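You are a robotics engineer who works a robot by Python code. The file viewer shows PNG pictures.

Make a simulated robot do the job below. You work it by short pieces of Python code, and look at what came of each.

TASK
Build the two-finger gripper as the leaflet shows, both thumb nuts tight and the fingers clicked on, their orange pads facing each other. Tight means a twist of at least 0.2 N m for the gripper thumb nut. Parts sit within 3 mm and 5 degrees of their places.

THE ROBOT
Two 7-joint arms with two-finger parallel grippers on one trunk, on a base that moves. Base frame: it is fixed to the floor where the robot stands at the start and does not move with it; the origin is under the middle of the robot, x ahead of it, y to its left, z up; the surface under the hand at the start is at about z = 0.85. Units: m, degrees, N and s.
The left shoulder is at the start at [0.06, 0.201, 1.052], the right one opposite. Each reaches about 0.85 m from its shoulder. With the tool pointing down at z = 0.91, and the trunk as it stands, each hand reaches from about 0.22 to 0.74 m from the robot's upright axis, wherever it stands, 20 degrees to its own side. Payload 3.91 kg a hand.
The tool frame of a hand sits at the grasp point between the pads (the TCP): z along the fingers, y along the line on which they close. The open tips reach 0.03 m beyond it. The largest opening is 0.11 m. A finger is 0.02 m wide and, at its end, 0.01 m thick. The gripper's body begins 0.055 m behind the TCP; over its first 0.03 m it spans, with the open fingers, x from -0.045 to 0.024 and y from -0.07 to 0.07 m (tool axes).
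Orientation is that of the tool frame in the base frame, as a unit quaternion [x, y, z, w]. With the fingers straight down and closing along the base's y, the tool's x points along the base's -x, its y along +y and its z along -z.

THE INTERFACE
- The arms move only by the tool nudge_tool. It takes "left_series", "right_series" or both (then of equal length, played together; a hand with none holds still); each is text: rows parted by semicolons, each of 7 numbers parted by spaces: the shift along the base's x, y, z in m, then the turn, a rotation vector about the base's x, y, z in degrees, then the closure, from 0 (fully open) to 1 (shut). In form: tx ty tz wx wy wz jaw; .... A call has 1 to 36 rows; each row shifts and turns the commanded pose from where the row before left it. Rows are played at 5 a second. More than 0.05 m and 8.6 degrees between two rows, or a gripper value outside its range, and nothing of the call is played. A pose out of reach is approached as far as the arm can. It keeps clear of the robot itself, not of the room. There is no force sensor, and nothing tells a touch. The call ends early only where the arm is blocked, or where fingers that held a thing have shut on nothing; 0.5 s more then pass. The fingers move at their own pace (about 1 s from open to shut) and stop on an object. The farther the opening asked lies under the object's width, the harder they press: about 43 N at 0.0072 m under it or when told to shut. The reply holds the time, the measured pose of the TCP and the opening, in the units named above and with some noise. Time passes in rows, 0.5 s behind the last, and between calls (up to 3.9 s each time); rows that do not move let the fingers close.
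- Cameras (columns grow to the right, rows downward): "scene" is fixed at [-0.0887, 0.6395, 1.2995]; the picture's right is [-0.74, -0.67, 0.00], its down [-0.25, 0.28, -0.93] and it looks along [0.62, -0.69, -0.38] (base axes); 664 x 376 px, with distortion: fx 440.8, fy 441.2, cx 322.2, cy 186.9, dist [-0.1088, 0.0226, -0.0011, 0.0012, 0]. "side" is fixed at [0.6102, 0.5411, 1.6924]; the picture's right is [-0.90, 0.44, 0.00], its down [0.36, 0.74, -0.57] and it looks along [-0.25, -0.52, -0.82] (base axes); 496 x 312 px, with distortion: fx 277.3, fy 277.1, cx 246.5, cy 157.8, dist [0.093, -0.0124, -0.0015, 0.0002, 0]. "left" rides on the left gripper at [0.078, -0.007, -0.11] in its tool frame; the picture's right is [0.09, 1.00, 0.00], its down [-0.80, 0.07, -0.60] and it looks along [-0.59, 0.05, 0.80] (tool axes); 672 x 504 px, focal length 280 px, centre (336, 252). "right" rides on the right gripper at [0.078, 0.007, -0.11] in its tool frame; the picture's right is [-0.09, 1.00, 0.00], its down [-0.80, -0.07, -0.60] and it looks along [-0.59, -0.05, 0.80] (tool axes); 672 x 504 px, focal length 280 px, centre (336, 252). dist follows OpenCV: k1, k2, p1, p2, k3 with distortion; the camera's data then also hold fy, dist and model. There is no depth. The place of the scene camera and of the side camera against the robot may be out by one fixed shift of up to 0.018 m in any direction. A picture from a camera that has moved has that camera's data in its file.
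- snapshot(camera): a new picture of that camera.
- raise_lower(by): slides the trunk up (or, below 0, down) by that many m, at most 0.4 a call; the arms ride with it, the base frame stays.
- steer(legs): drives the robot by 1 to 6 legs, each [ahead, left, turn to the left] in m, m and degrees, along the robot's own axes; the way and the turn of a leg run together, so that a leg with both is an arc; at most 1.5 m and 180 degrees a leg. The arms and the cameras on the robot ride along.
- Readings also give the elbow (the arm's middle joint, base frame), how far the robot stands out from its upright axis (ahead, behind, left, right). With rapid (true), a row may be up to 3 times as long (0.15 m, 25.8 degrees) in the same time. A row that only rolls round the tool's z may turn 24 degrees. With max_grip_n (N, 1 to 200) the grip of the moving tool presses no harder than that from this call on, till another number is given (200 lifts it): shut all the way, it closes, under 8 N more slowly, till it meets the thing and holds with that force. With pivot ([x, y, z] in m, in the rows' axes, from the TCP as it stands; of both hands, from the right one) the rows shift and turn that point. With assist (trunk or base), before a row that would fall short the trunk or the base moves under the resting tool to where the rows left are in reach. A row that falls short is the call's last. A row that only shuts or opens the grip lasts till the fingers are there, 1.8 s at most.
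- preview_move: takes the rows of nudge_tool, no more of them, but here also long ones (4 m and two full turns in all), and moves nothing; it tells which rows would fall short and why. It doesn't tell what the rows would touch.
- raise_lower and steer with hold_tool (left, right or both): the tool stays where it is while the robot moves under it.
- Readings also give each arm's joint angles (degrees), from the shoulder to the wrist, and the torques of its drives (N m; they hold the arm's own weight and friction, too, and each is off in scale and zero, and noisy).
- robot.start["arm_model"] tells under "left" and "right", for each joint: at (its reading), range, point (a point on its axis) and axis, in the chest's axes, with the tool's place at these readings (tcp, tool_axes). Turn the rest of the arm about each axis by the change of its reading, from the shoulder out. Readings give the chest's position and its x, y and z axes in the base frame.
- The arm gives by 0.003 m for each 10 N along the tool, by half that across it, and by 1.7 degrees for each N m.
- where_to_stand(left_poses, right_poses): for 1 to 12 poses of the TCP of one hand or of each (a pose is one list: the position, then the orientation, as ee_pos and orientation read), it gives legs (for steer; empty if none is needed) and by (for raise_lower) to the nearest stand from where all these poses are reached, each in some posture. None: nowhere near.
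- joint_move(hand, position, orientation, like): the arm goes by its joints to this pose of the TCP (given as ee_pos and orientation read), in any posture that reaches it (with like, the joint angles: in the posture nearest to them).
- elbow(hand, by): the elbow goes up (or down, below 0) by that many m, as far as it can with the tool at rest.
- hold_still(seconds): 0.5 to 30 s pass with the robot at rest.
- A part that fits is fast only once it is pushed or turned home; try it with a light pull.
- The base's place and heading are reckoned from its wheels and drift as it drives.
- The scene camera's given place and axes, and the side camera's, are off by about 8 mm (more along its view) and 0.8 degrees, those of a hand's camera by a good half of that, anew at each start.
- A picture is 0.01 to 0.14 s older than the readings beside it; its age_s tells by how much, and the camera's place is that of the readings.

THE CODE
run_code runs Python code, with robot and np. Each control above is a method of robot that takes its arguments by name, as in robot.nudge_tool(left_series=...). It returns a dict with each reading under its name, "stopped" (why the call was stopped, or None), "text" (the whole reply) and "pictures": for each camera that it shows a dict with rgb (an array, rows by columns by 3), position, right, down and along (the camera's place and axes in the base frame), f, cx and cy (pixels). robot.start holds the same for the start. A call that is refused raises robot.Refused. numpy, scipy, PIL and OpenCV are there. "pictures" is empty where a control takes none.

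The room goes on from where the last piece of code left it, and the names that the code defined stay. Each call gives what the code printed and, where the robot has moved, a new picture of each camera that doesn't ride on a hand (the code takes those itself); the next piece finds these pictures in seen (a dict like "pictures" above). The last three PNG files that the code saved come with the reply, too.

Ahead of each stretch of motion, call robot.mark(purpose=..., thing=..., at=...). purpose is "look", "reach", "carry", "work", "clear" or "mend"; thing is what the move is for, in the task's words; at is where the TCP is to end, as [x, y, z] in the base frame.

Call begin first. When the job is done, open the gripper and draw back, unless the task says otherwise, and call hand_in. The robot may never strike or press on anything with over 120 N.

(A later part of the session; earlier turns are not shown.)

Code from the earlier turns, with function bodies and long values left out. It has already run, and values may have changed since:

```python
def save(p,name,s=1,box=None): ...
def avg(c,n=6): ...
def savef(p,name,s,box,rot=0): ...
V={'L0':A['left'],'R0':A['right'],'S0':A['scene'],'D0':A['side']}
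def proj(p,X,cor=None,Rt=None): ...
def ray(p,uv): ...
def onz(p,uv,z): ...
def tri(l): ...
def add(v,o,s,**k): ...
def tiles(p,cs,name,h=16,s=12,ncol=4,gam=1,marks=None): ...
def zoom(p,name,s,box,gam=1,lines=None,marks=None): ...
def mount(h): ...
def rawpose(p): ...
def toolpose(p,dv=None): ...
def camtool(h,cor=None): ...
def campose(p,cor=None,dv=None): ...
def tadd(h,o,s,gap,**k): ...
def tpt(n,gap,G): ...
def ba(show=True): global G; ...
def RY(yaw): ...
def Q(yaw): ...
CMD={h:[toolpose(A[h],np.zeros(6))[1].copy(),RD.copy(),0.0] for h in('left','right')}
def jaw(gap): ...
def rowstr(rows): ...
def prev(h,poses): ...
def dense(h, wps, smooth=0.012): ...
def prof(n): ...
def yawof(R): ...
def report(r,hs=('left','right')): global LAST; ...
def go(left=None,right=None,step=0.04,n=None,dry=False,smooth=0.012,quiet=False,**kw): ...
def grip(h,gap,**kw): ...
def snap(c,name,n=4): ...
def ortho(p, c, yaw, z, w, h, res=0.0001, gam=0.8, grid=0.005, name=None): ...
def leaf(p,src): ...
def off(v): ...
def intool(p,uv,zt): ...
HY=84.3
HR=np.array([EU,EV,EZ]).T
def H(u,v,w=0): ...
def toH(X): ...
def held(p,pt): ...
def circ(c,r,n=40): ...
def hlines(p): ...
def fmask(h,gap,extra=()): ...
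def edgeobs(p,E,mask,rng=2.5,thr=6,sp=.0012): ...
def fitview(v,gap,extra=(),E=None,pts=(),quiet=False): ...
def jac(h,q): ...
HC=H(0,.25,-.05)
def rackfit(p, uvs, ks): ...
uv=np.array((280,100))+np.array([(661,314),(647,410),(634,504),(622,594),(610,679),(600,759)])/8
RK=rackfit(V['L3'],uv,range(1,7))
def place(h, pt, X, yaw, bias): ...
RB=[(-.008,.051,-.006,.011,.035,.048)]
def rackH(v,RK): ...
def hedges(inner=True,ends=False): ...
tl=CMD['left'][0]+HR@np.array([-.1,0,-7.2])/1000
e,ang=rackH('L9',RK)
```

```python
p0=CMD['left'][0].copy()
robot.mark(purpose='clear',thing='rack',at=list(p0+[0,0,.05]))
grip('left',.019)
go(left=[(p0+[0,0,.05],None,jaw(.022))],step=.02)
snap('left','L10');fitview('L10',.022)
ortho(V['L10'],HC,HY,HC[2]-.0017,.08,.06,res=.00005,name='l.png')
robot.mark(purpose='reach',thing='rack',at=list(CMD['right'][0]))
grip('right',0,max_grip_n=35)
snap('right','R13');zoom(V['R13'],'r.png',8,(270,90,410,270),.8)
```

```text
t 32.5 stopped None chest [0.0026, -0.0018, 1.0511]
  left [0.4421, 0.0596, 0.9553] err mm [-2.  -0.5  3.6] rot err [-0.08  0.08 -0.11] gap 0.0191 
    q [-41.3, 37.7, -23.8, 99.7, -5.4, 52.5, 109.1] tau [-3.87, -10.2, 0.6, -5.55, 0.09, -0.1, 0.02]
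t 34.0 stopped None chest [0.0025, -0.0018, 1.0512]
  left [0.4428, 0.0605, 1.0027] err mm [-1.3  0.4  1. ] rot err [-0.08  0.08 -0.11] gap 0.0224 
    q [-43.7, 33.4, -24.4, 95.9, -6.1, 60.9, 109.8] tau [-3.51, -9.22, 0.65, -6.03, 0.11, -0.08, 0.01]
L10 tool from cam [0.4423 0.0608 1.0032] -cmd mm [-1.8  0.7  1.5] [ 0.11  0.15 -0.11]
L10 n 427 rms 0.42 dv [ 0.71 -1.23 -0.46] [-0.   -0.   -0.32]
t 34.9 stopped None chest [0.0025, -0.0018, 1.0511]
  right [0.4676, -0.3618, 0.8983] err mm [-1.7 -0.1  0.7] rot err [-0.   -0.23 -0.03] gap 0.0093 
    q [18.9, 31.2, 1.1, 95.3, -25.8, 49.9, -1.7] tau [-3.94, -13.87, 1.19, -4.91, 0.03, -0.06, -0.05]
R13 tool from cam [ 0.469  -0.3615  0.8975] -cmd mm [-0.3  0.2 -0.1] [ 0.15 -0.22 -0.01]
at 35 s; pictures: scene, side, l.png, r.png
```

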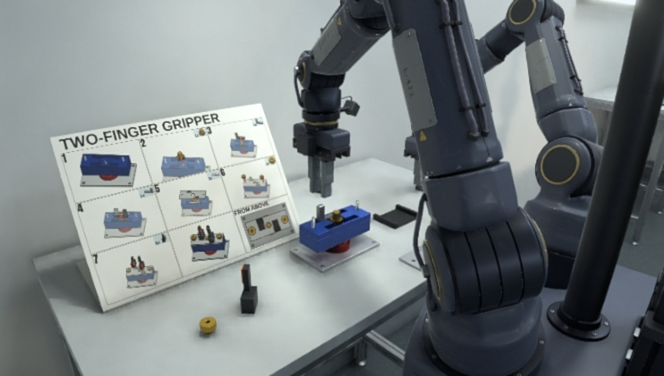

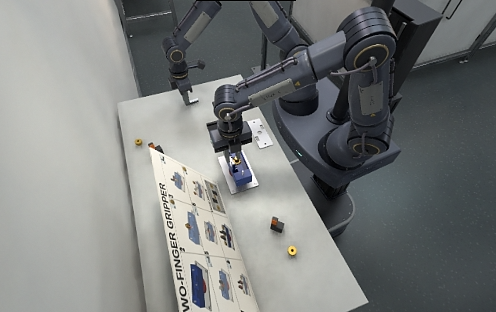

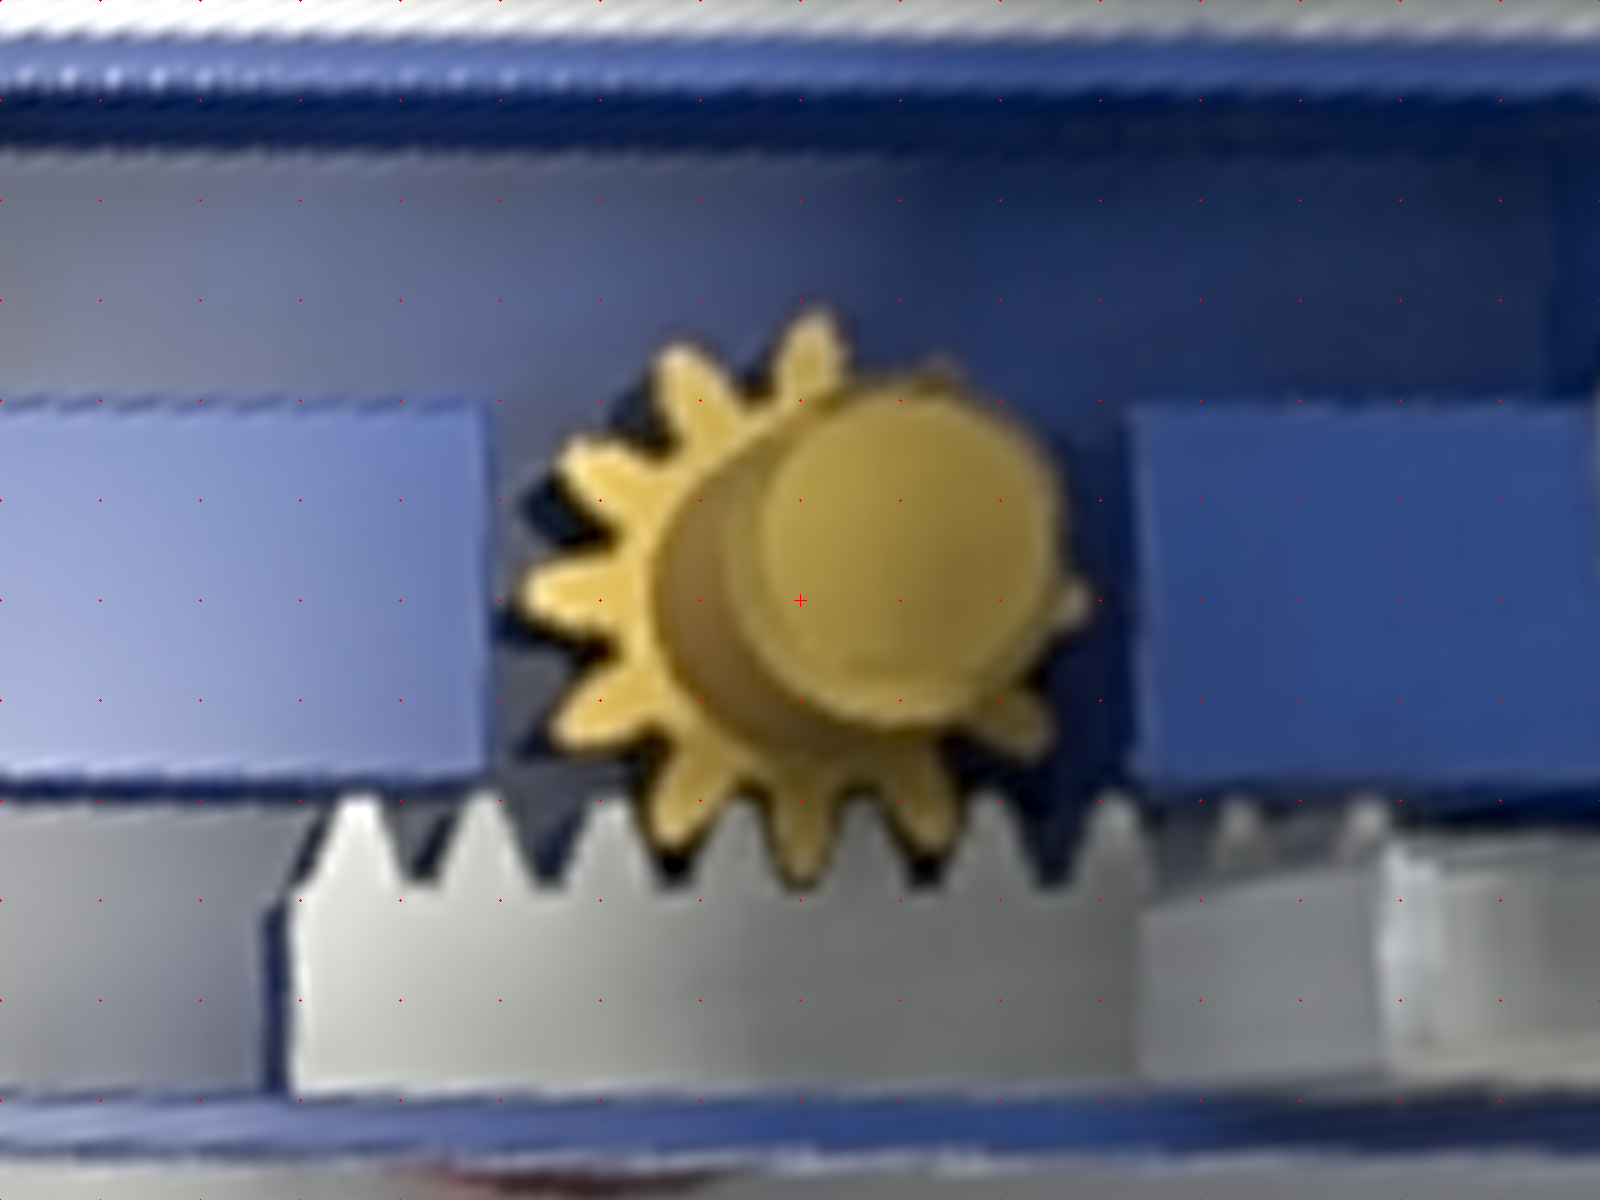

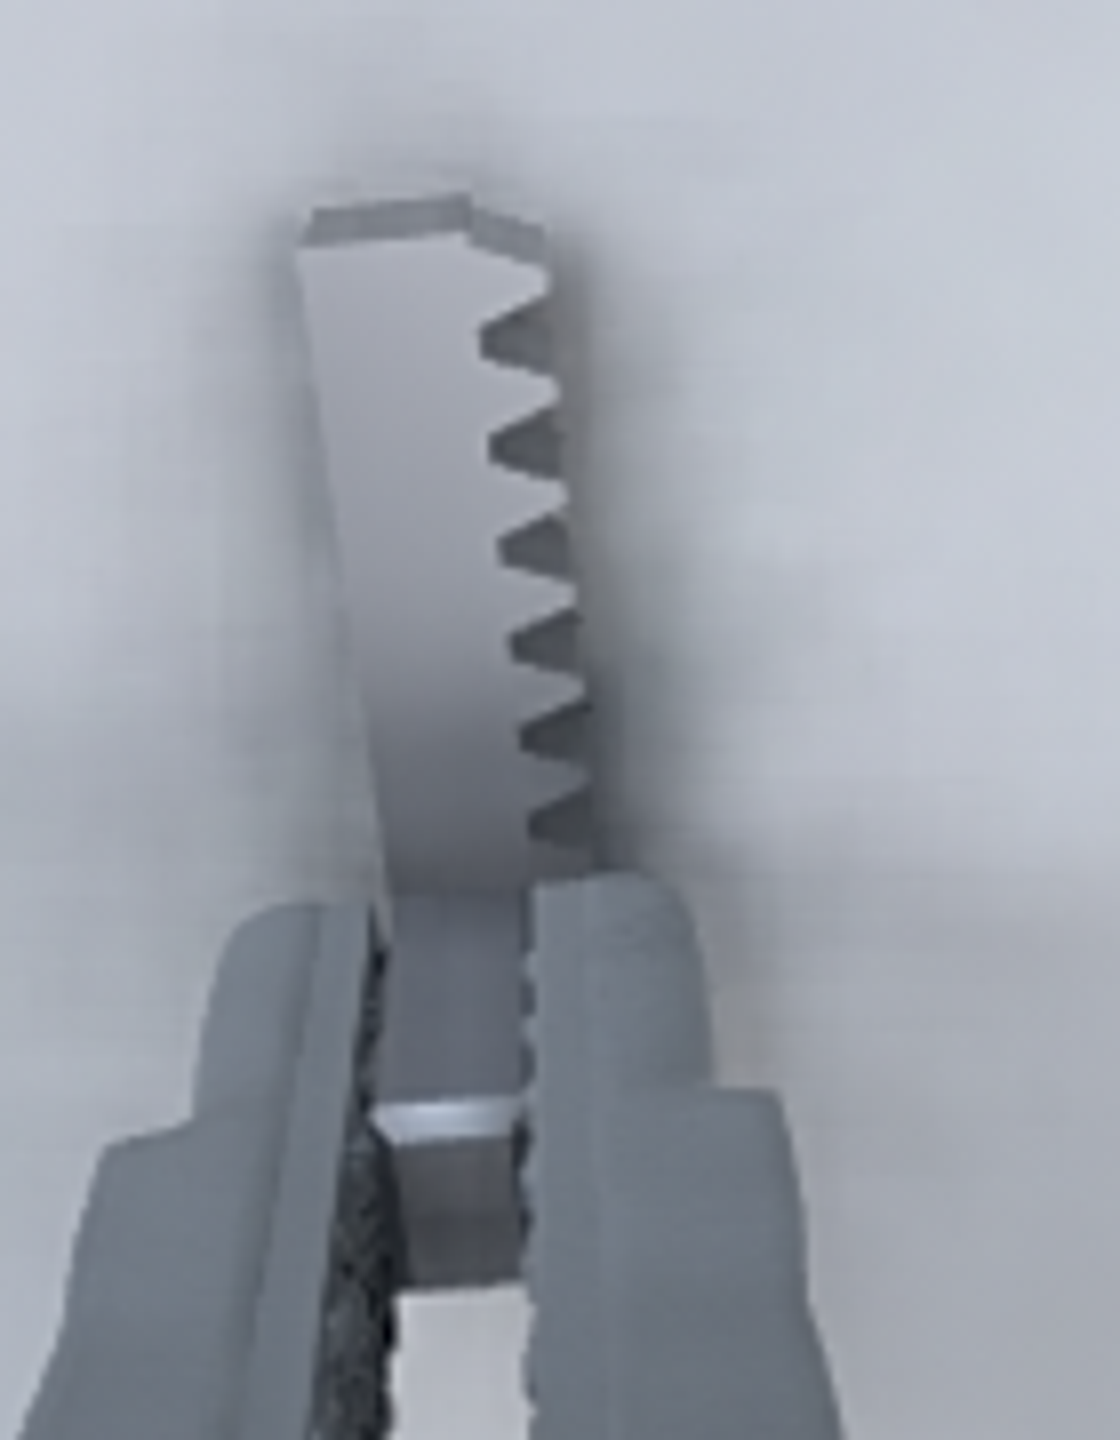

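```python
uv2=np.array((270,90))+np.array([(479,343),(488,448),(498,549),(510,647),(520,740),(529,828)])/8
RK2=rackfit(V['R13'],uv2,range(1,7))
tr=place('right',RK2[:3],H(.6,14.55,30),HY-180,[.0012,-.0002,-.001])
p0=CMD['right'][0].copy();pl=CMD['left'][0].copy()
tl=np.array([.3964,.3592,.925])+[.0015,0,-.001]
Lw=[(pl+[0,.05,.012],None,None),(tl+[0,-.02,.075],RY(110),jaw(.04)),(tl,None,jaw(.04))]
Rw=[(p0+[0,0,.05],None,None),([.45,-.25,1.0],RY(-35),None),(tr+[-.002,-.01,.03],RY(HY-180),None),(tr,None,None)]
go(Lw,Rw,dry=True)
```

```text
[24.0849  5.1111 35.8595] 0.3487525174041795 [-0.6 -0.2  0.5  0.7  0.8  0.9 -0.1  0.1 -0.3 -0.7 -0.2 -1.1 -1.1]
19 rows every row is in reach
at 35 s; pictures: scene, side
```

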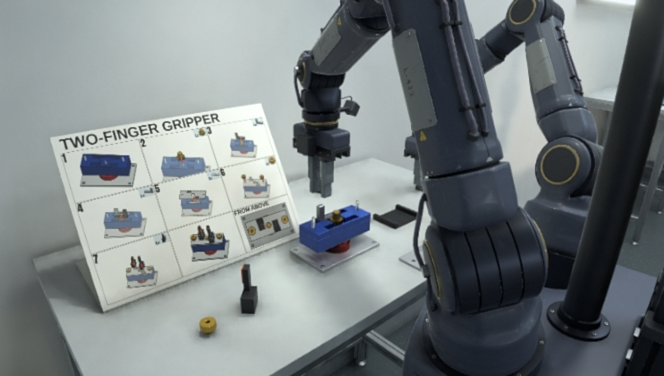

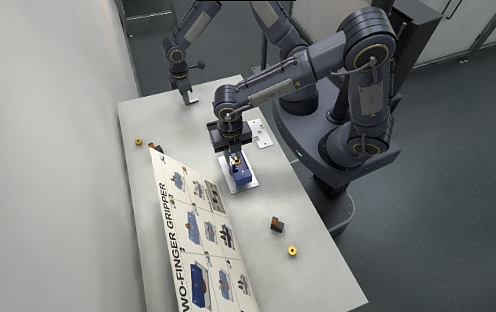

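```python
robot.mark(purpose='carry',thing='rack',at=list(tr-[0,0,.032]))
go(Lw,Rw)
snap('left','L11');snap('right','R14')
RK2[:3]=intool(V['R13'],proj(V['R13'],RK2[:3],Rt=camtool('right')),.0363)
fitview('R14',.0093,RB);e,ang=rackH('R14',RK2)
zoom(V['R14'],'r.png',6,(250,40,470,280),.8,hlines(V['R14']),uv2);zoom(V['L11'],'l.png',4,(160,0,500,300),.8)
ortho(V['R14'],HC,HY,HC[2]-.002,.08,.06,res=.00005,name='r2.png')
```

```text
t 39.9 stopped None chest [0.0019, 0.0004, 1.0518]
  left [0.396, 0.3598, 0.9267] err mm [-1.9  0.6  2.7] rot err [-0.12  0.23 -0.05] gap 0.0392 
    q [-12.1, 23.0, -39.7, 108.8, -5.2, 44.9, 89.3] tau [-3.15, -7.31, 0.48, -5.41, 0.1, -0.01, 0.02]
  right [0.3998, 0.015, 0.984] err mm [ 0.  -1.5 -0.4] rot err [-0.07  0.25  0.02] gap 0.0093 
    q [-38.5, 35.7, -2.8, 98.6, -16.8, 58.9, 142.2] tau [-3.28, -12.39, 0.75, -5.42, 0.02, -0.05, -0.06]
L11 tool from cam [0.3958 0.3612 0.9257] -cmd mm [-2.1  2.   1.7] [-0.14  0.17  0.11]
R14 tool from cam [0.4003 0.0161 0.9847] -cmd mm [ 0.5 -0.4  0.3] [-0.02  0.23  0.01]
R14 n 273 rms 0.43 dv [-0.77 -0.34  0.19] [ 0.   -0.    0.06]
rack [-0.3844 13.7217 29.038 ] yaw 0.41371497836891535 slope 0.03656374178444323
at 40 s; pictures: scene, side, r.png, l.png, r2.png
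```

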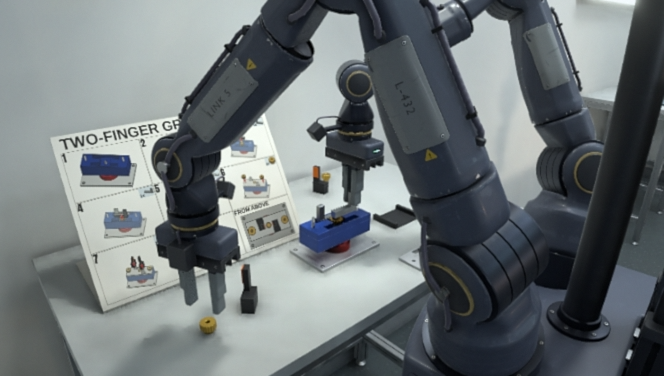

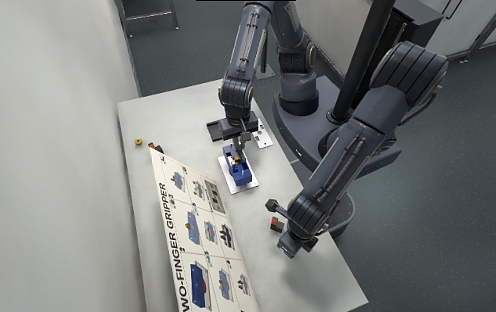

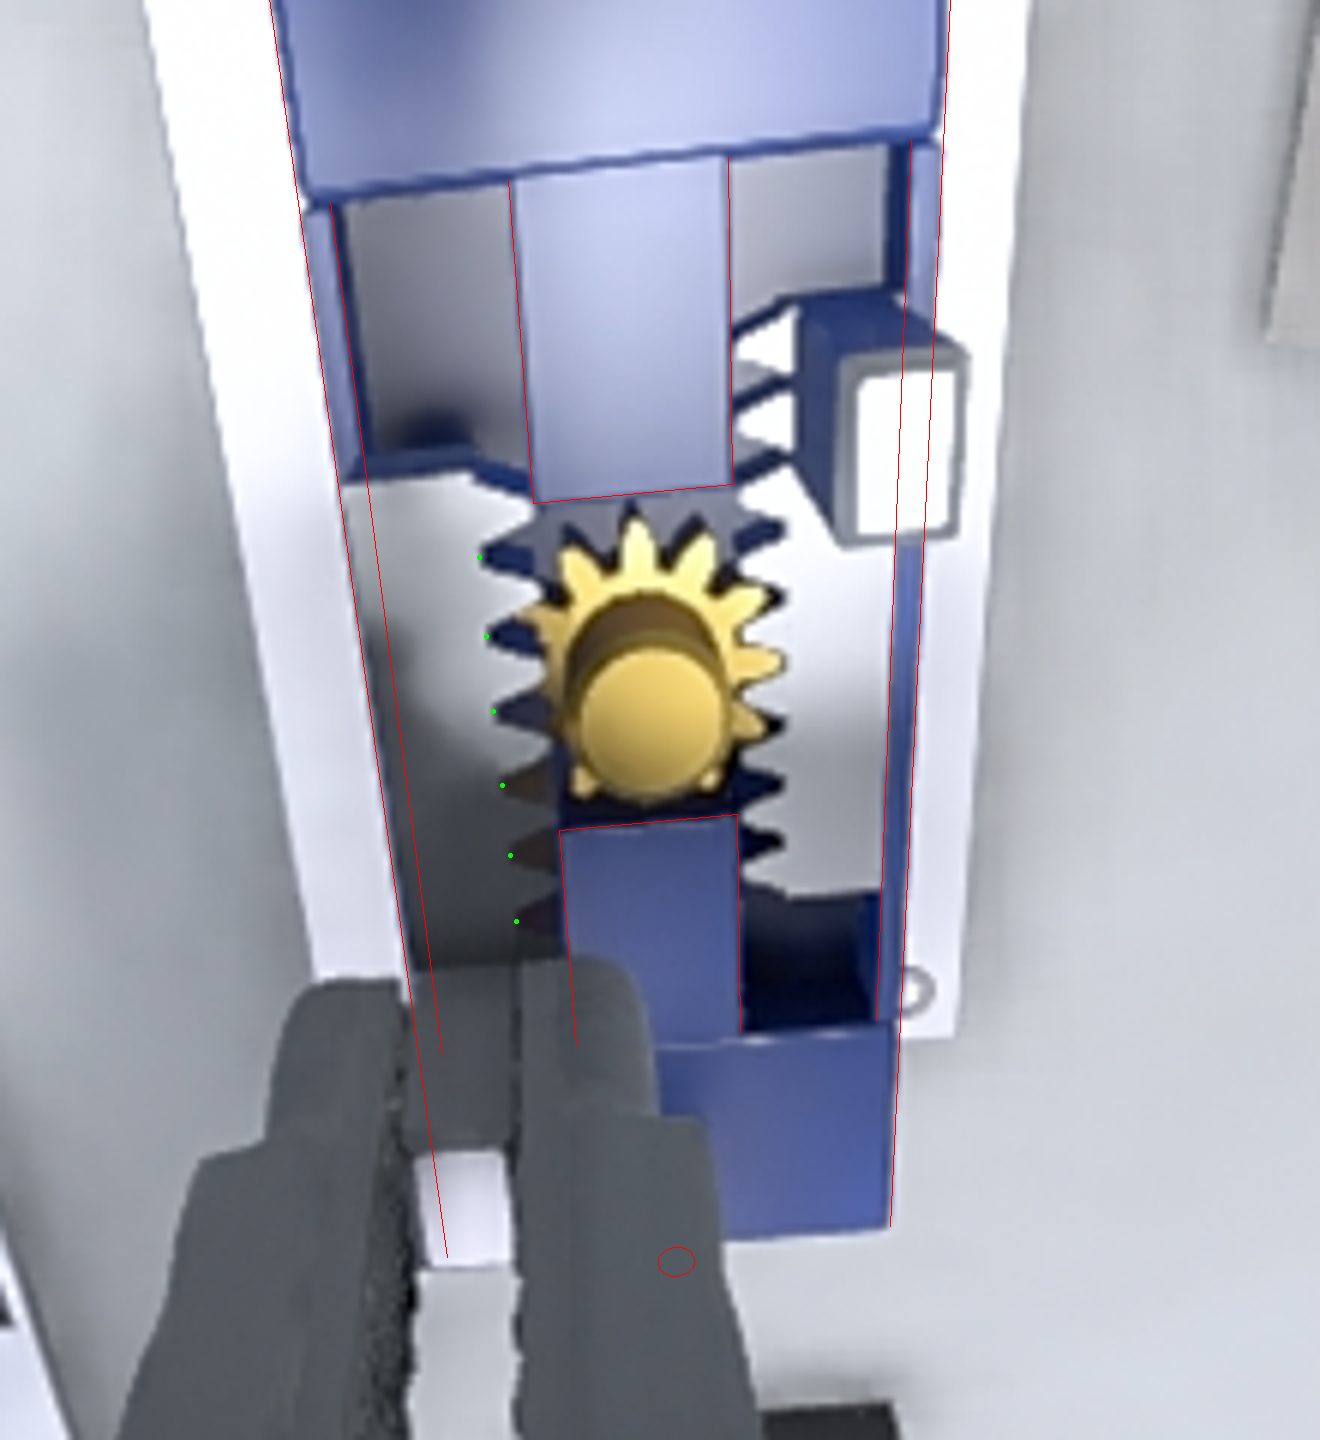

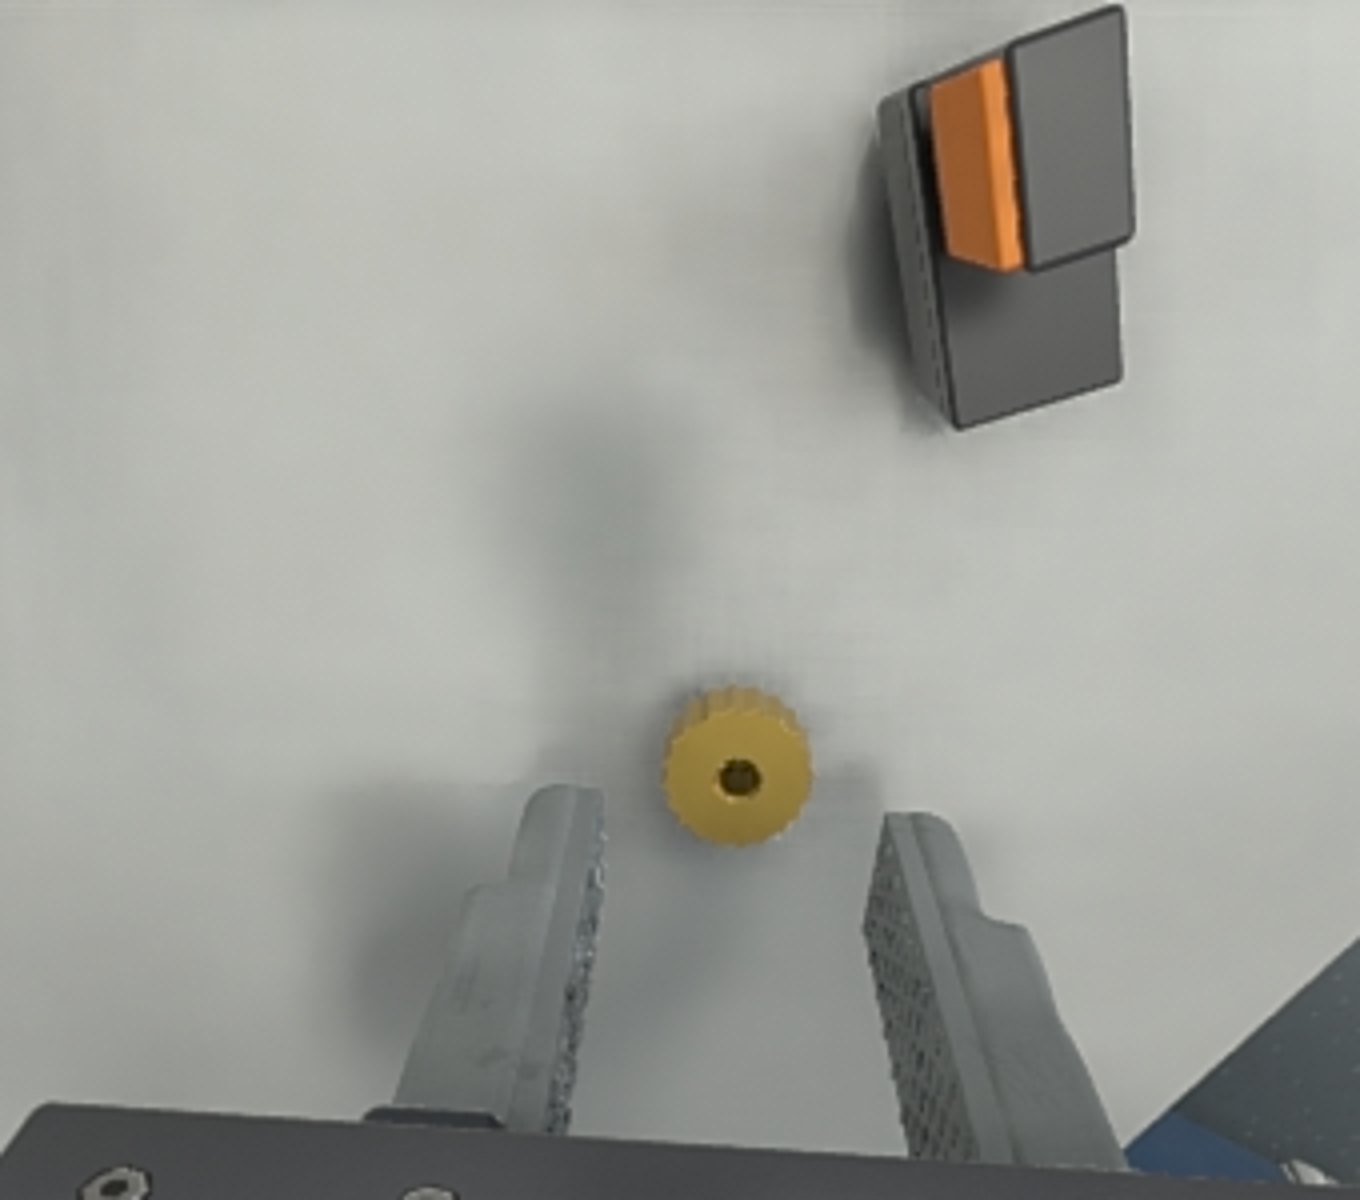

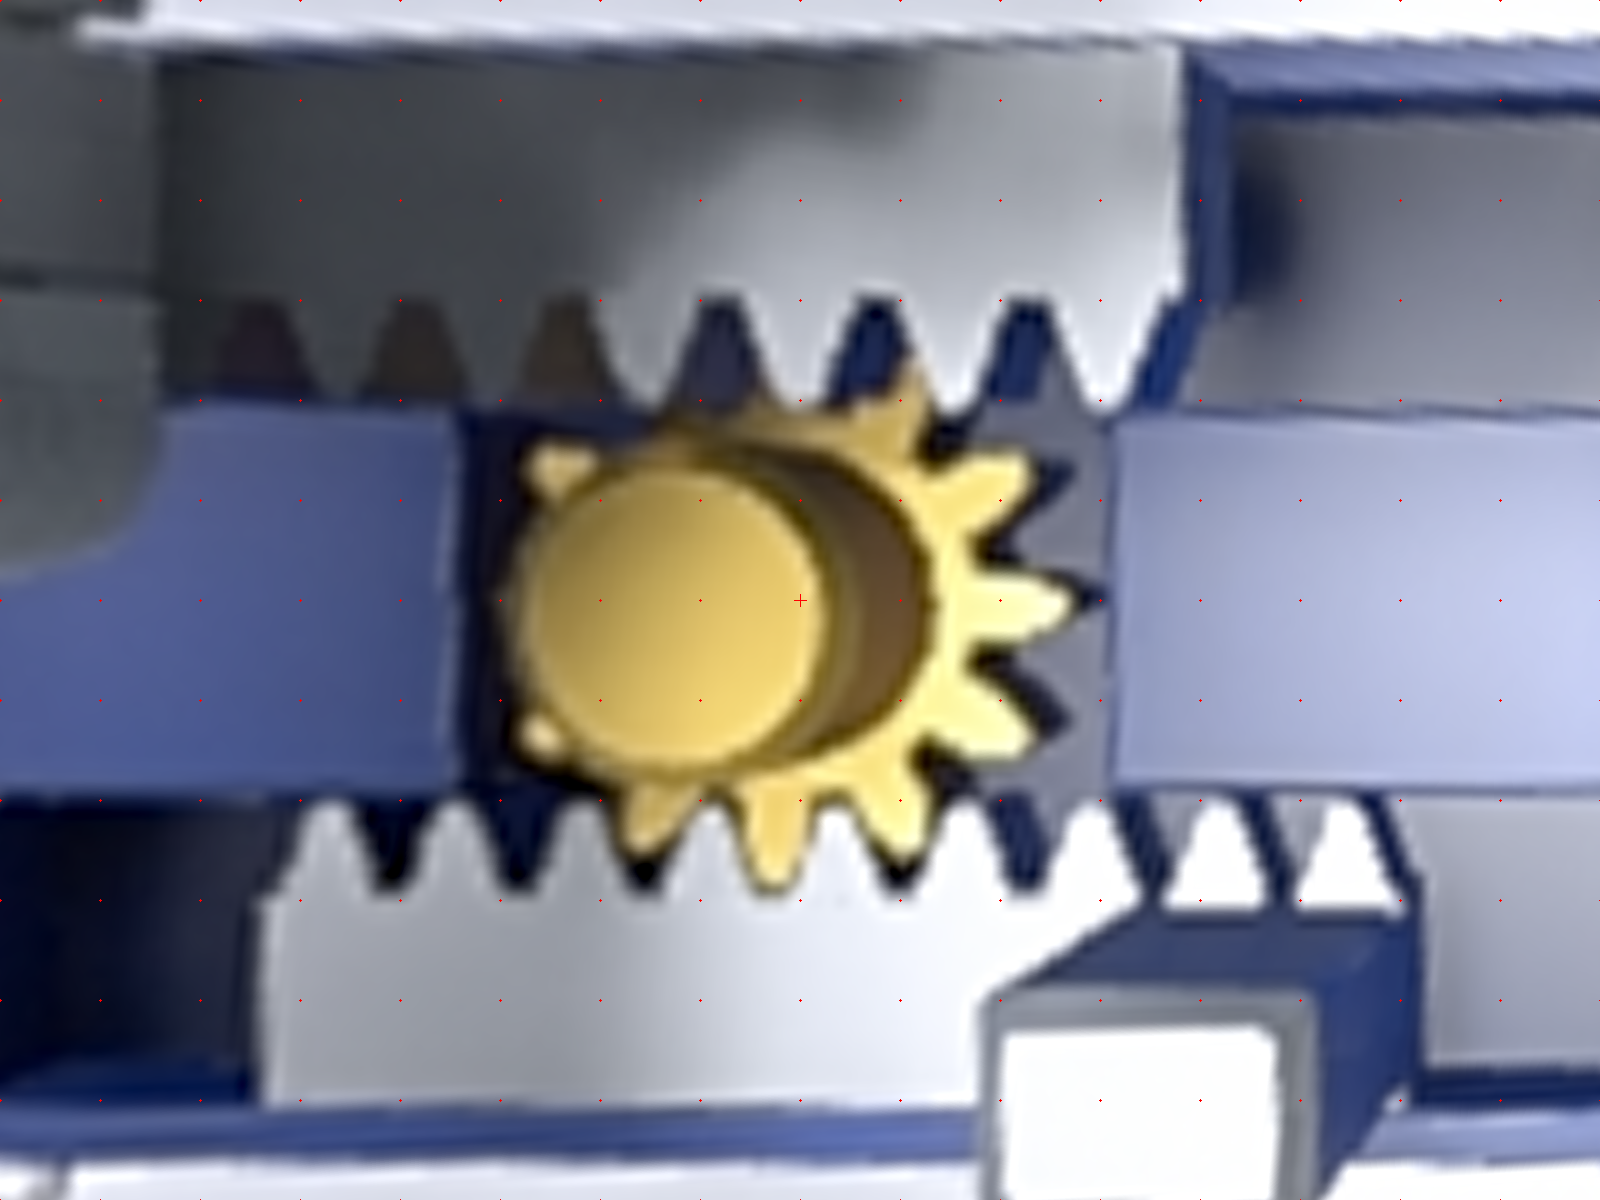

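```python
RK2[:3]=intool(V['R13'],proj(V['R13'],RK2[:3],Rt=camtool('right')),.0351)
e,ang=rackH('R14',RK2)
tr=CMD['right'][0]+HR@(np.array([0,14.4,14])-e)/1000
go(right=[(tr,RY(HY-180-.3),None)],step=.008)
snap('right','R15');fitview('R15',.0093,RB);e,ang=rackH('R15',RK2)
zoom(V['R15'],'r.png',6,(250,20,470,260),.8,hlines(V['R15']),uv2)
ortho(V['R15'],HC,HY,HC[2]+e[2]/1000,.08,.06,res=.00005,name='r2.png')
```

```text
rack [ 0.0464 13.6667 30.2376] yaw 0.41371497836891535 slope 0.03656374178446358
t 41.1 stopped None chest [0.0019, 0.0005, 1.0518]
  right [0.3987, 0.0151, 0.9695] err mm [-0.4 -1.4  1.4] rot err [-0.06  0.41 -0.32] gap 0.0093 
    q [-38.5, 37.1, -3.3, 99.8, -17.0, 56.4, 142.9] tau [-3.29, -12.15, 0.75, -5.65, 0.05, -0.06, -0.05]
R15 tool from cam [0.399  0.0166 0.9706] -cmd mm [-0.1  0.1  2.5] [-0.19  0.34 -0.21]
R15 n 266 rms 0.44 dv [-0.24 -0.41 -0.78] [0.01 0.   0.05]
rack [ 0.2378 14.3084 15.1427] yaw -0.11062621131452488 slope 0.2203543114992934
at 41 s; pictures: scene, side, r.png, r2.png
```

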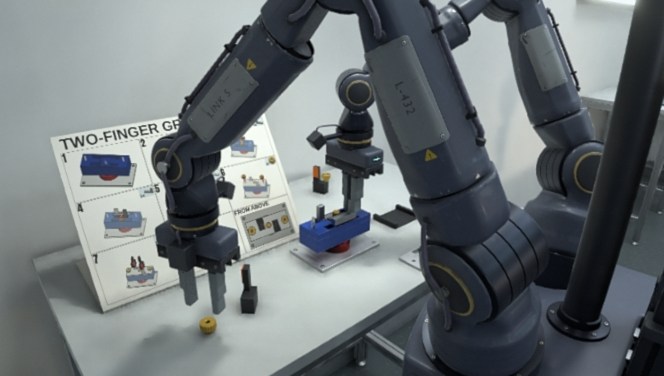

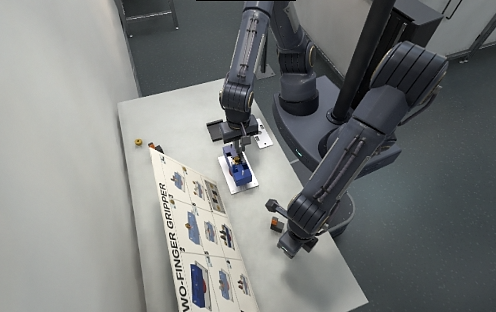

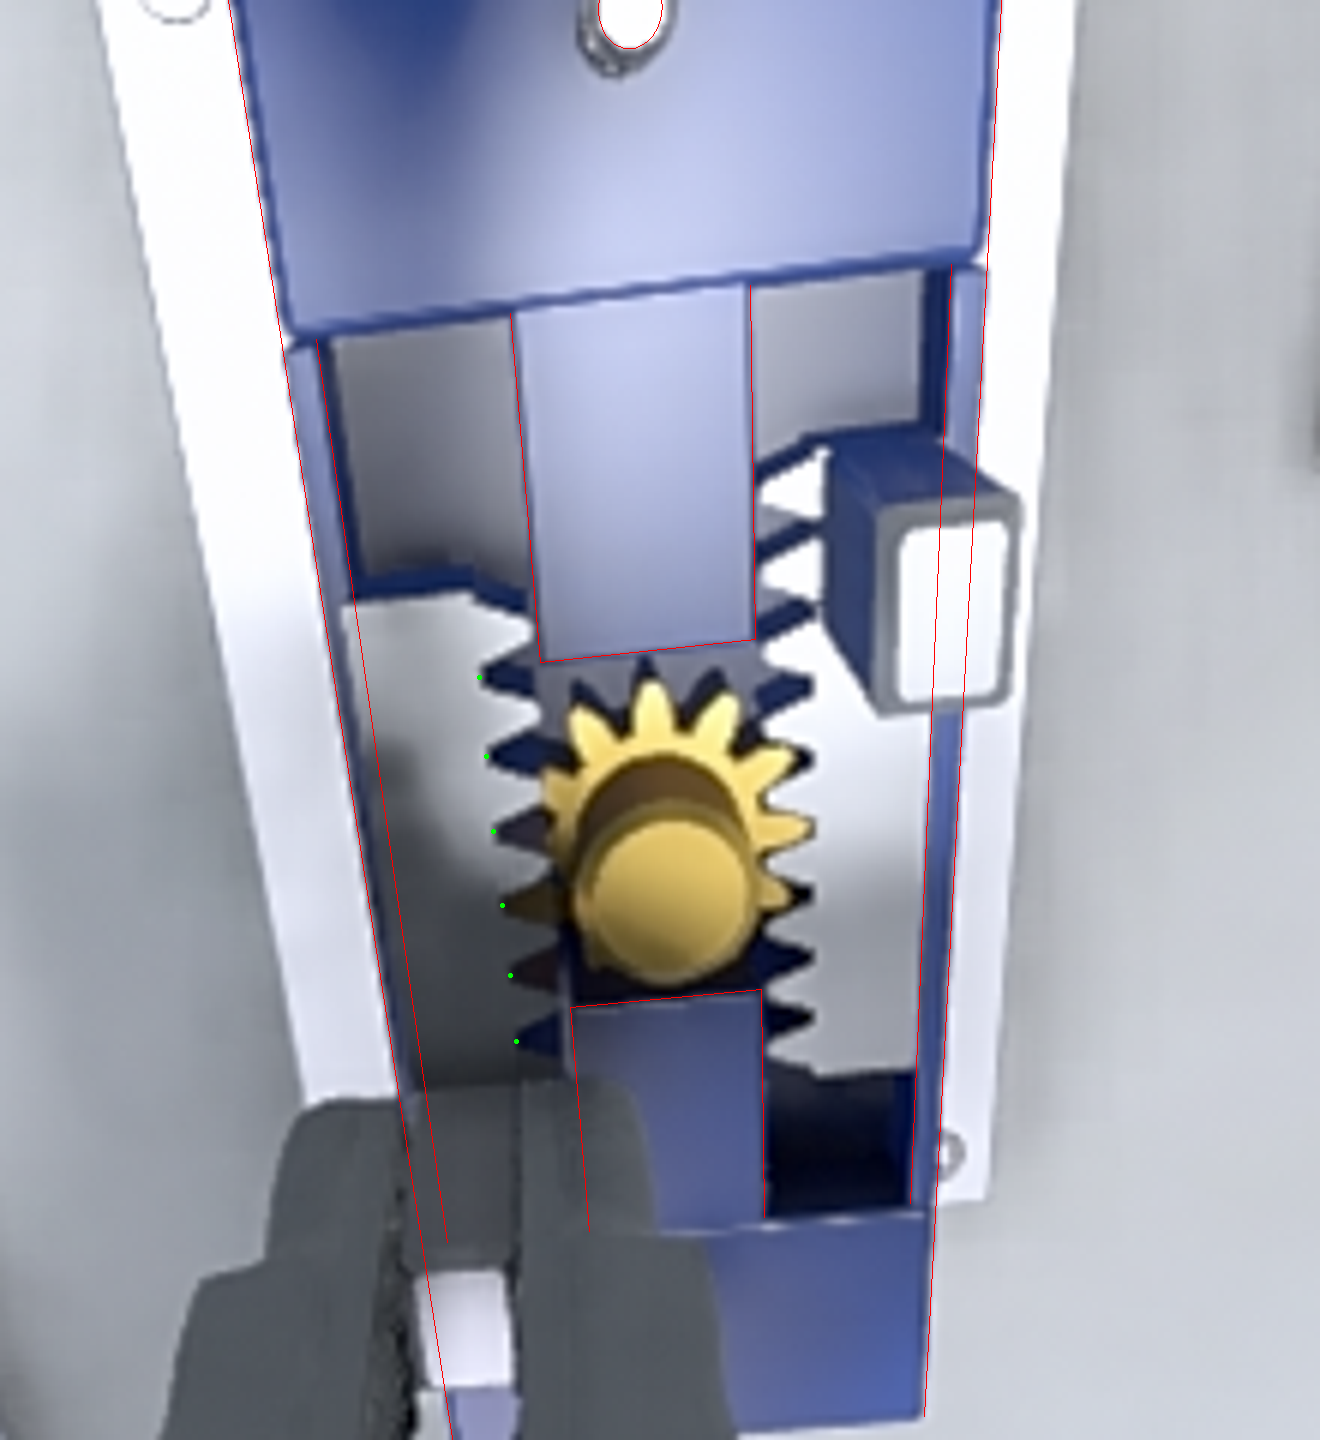

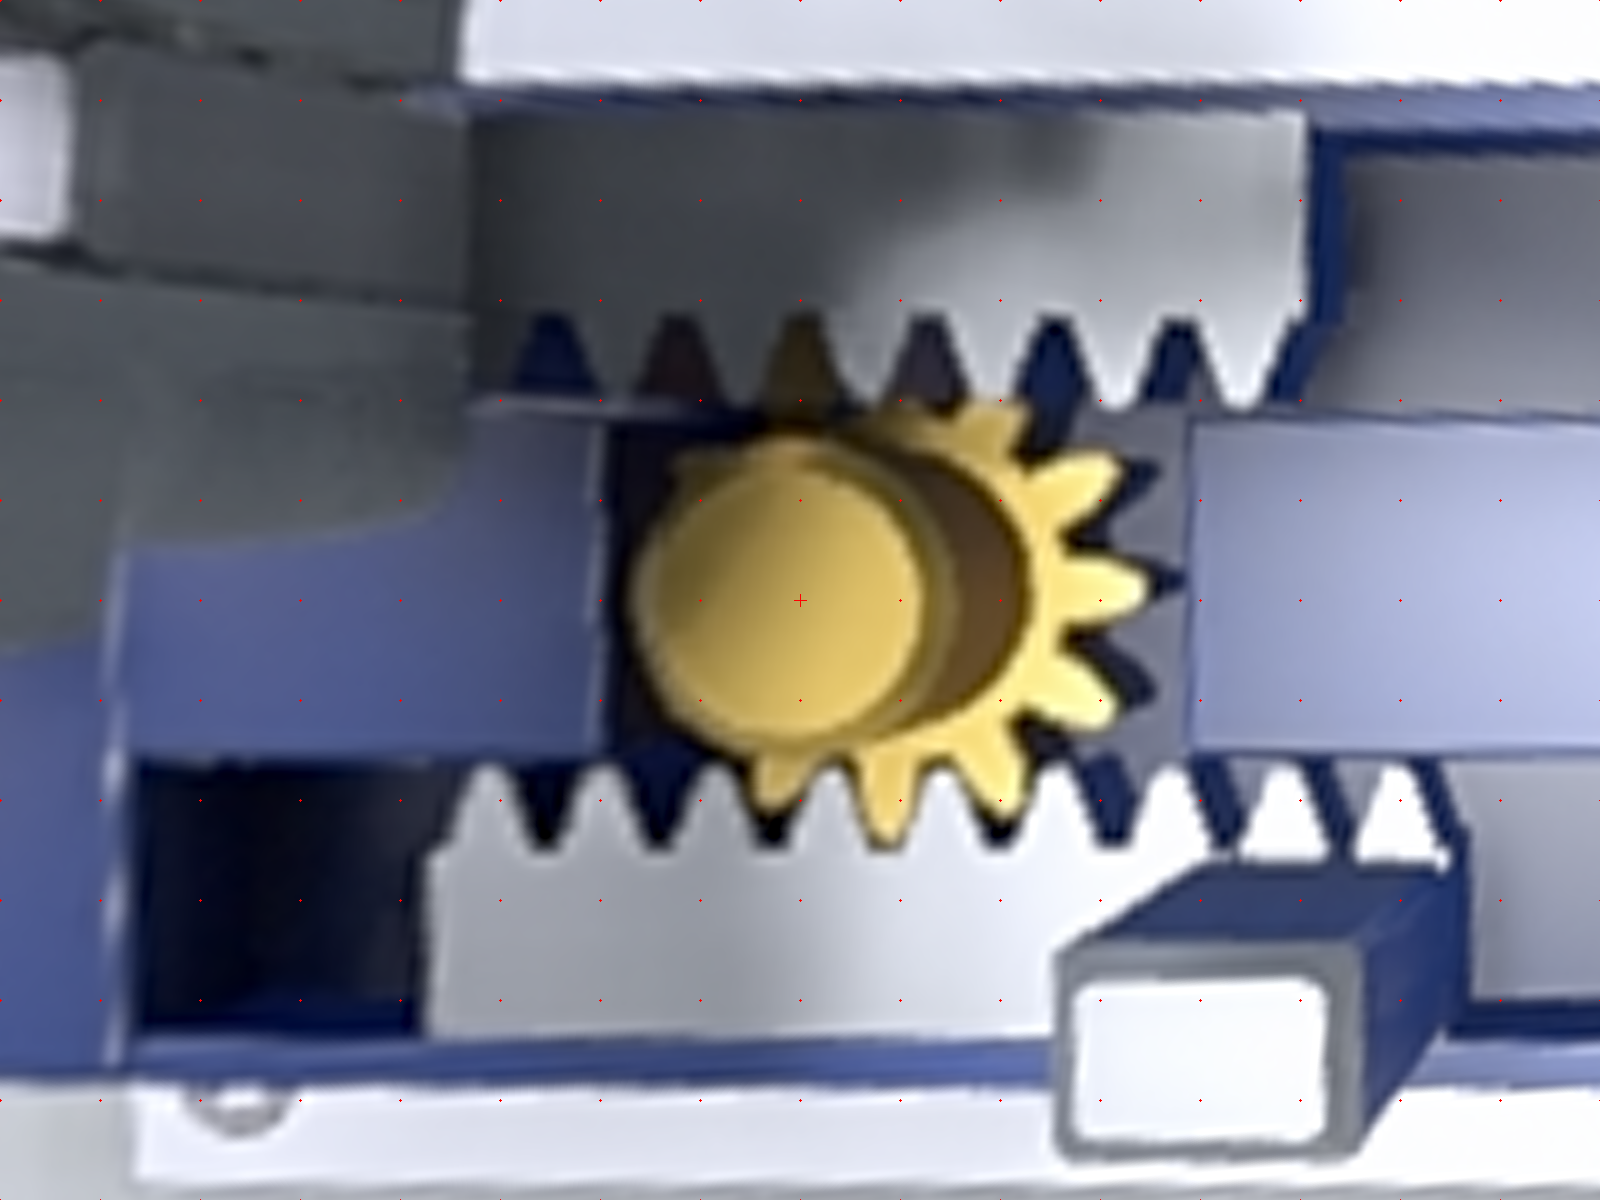

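```python
tr=CMD['right'][0]+HR@(np.array([0,14.55,9.6])-e)/1000
go(right=[(tr,RY(HY-180-.1),None)],n=3)
snap('right','R16');fitview('R16',.0093,RB);e,ang=rackH('R16',RK2)
zoom(V['R16'],'r.png',8,(280,90,430,240),.8,None,uv2)
```

```text
t 42.0 stopped None chest [0.0022, 0.0004, 1.0518]
  right [0.3977, 0.0162, 0.9627] err mm [-1.1 -0.1  0.1] rot err [-0.08 -0.08 -0.28] gap 0.0093 
    q [-38.7, 37.6, -3.6, 100.6, -17.4, 54.9, 143.3] tau [-4.35, -12.36, 0.97, -4.2, 0.35, 0.34, 0.02]
R16 tool from cam [0.3979 0.0158 0.9645] -cmd mm [-0.9 -0.5  1.9] [-0.07 -0.1  -0.37]
R16 n 259 rms 0.41 dv [ 0.33  0.32 -1.27] [ 0.  -0.   0.1]
rack [ 0.2522 14.6347  8.5818] yaw -0.020419212141234766 slope 0.05423306810991128
at 42 s; pictures: scene, side, r.png
```

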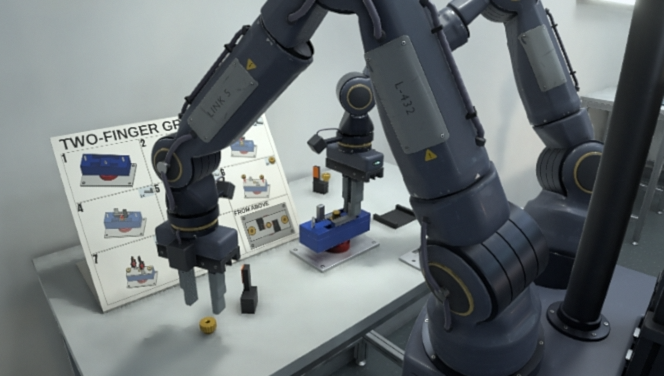

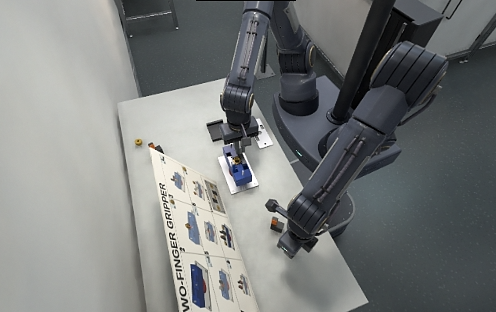

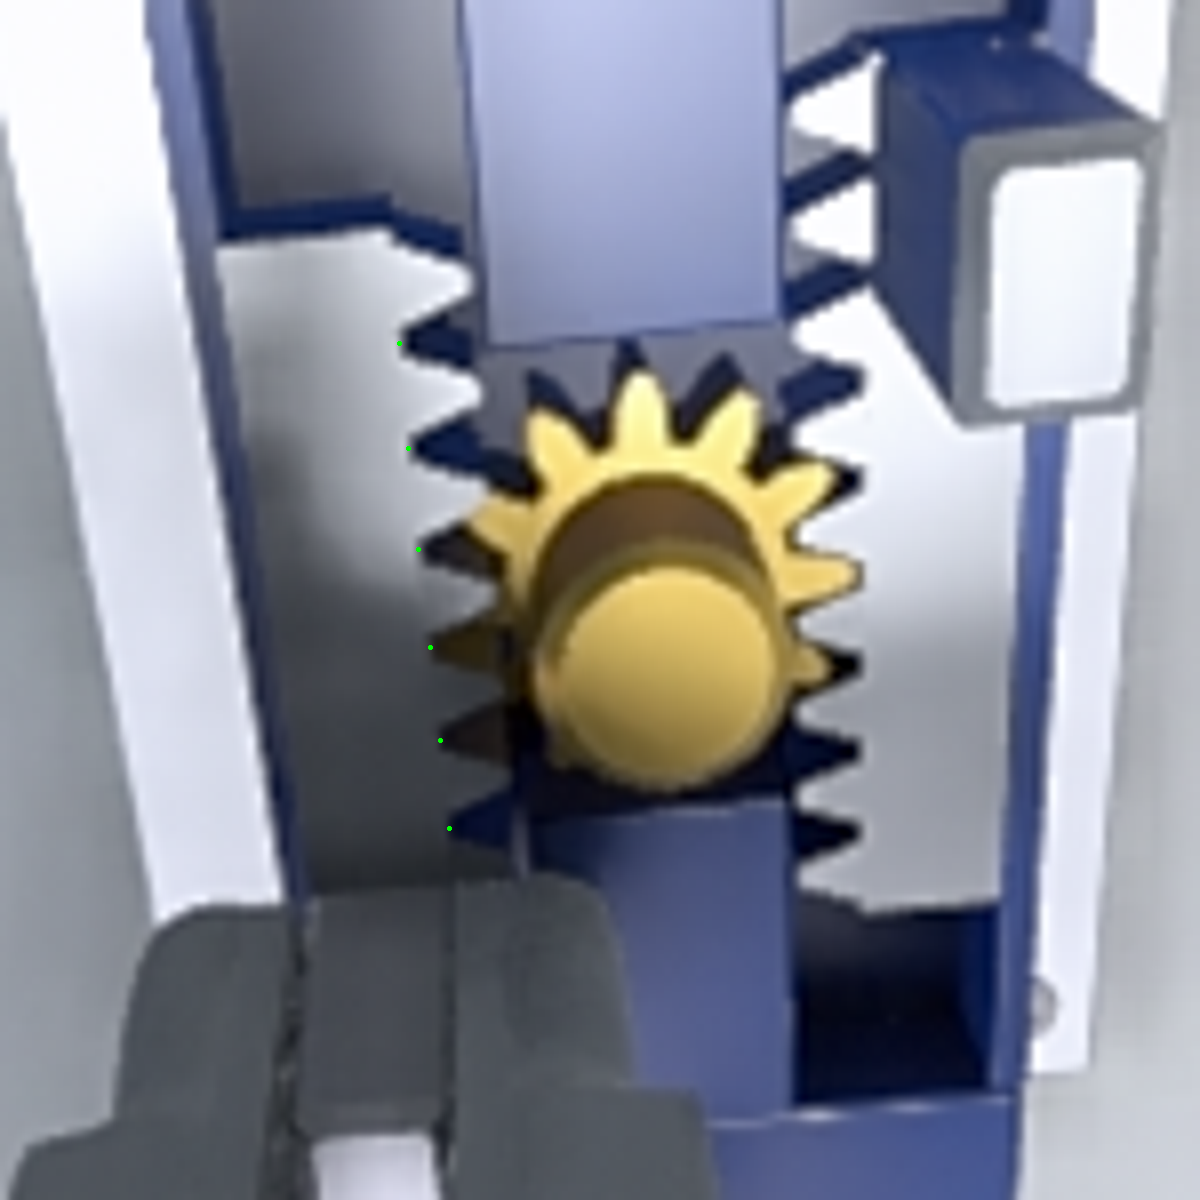

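```python
tr=CMD['right'][0]+HR@(np.array([0,14.35,-1.0])-e)/1000
go(right=[(tr,None,None)],n=4)
snap('right','R17');fitview('R17',.0093,RB);e,ang=rackH('R17',RK2)
zoom(V['R17'],'r.png',8,(280,90,430,240),.8,None,uv2)
zoom(V['R17'],'r2.png',2,(0,0,672,380),.8)
```

```text
t 43.0 stopped None chest [0.0018, 0.0004, 1.0519]
  right [0.398, 0.0159, 0.9551] err mm [-1.1 -0.1  2.1] rot err [-0.08 -0.08 -0.28] gap 0.0093 
    q [-38.5, 38.5, -3.8, 101.0, -17.5, 53.7, 143.4] tau [-4.13, -9.45, 0.9, -4.07, 0.35, -0.22, 0.02]
R17 tool from cam [0.3995 0.016  0.9551] -cmd mm [0.4 0.  2.1] [-0.11 -0.06 -0.25]
R17 n 273 rms 0.41 dv [-1.22 -0.22  0.17] [0.01 0.   0.02]
rack [-0.0991 14.6092  0.6613] yaw 0.021704497326339833 slope 0.08752392473718641
at 43 s; pictures: scene, side, r.png, r2.png
```

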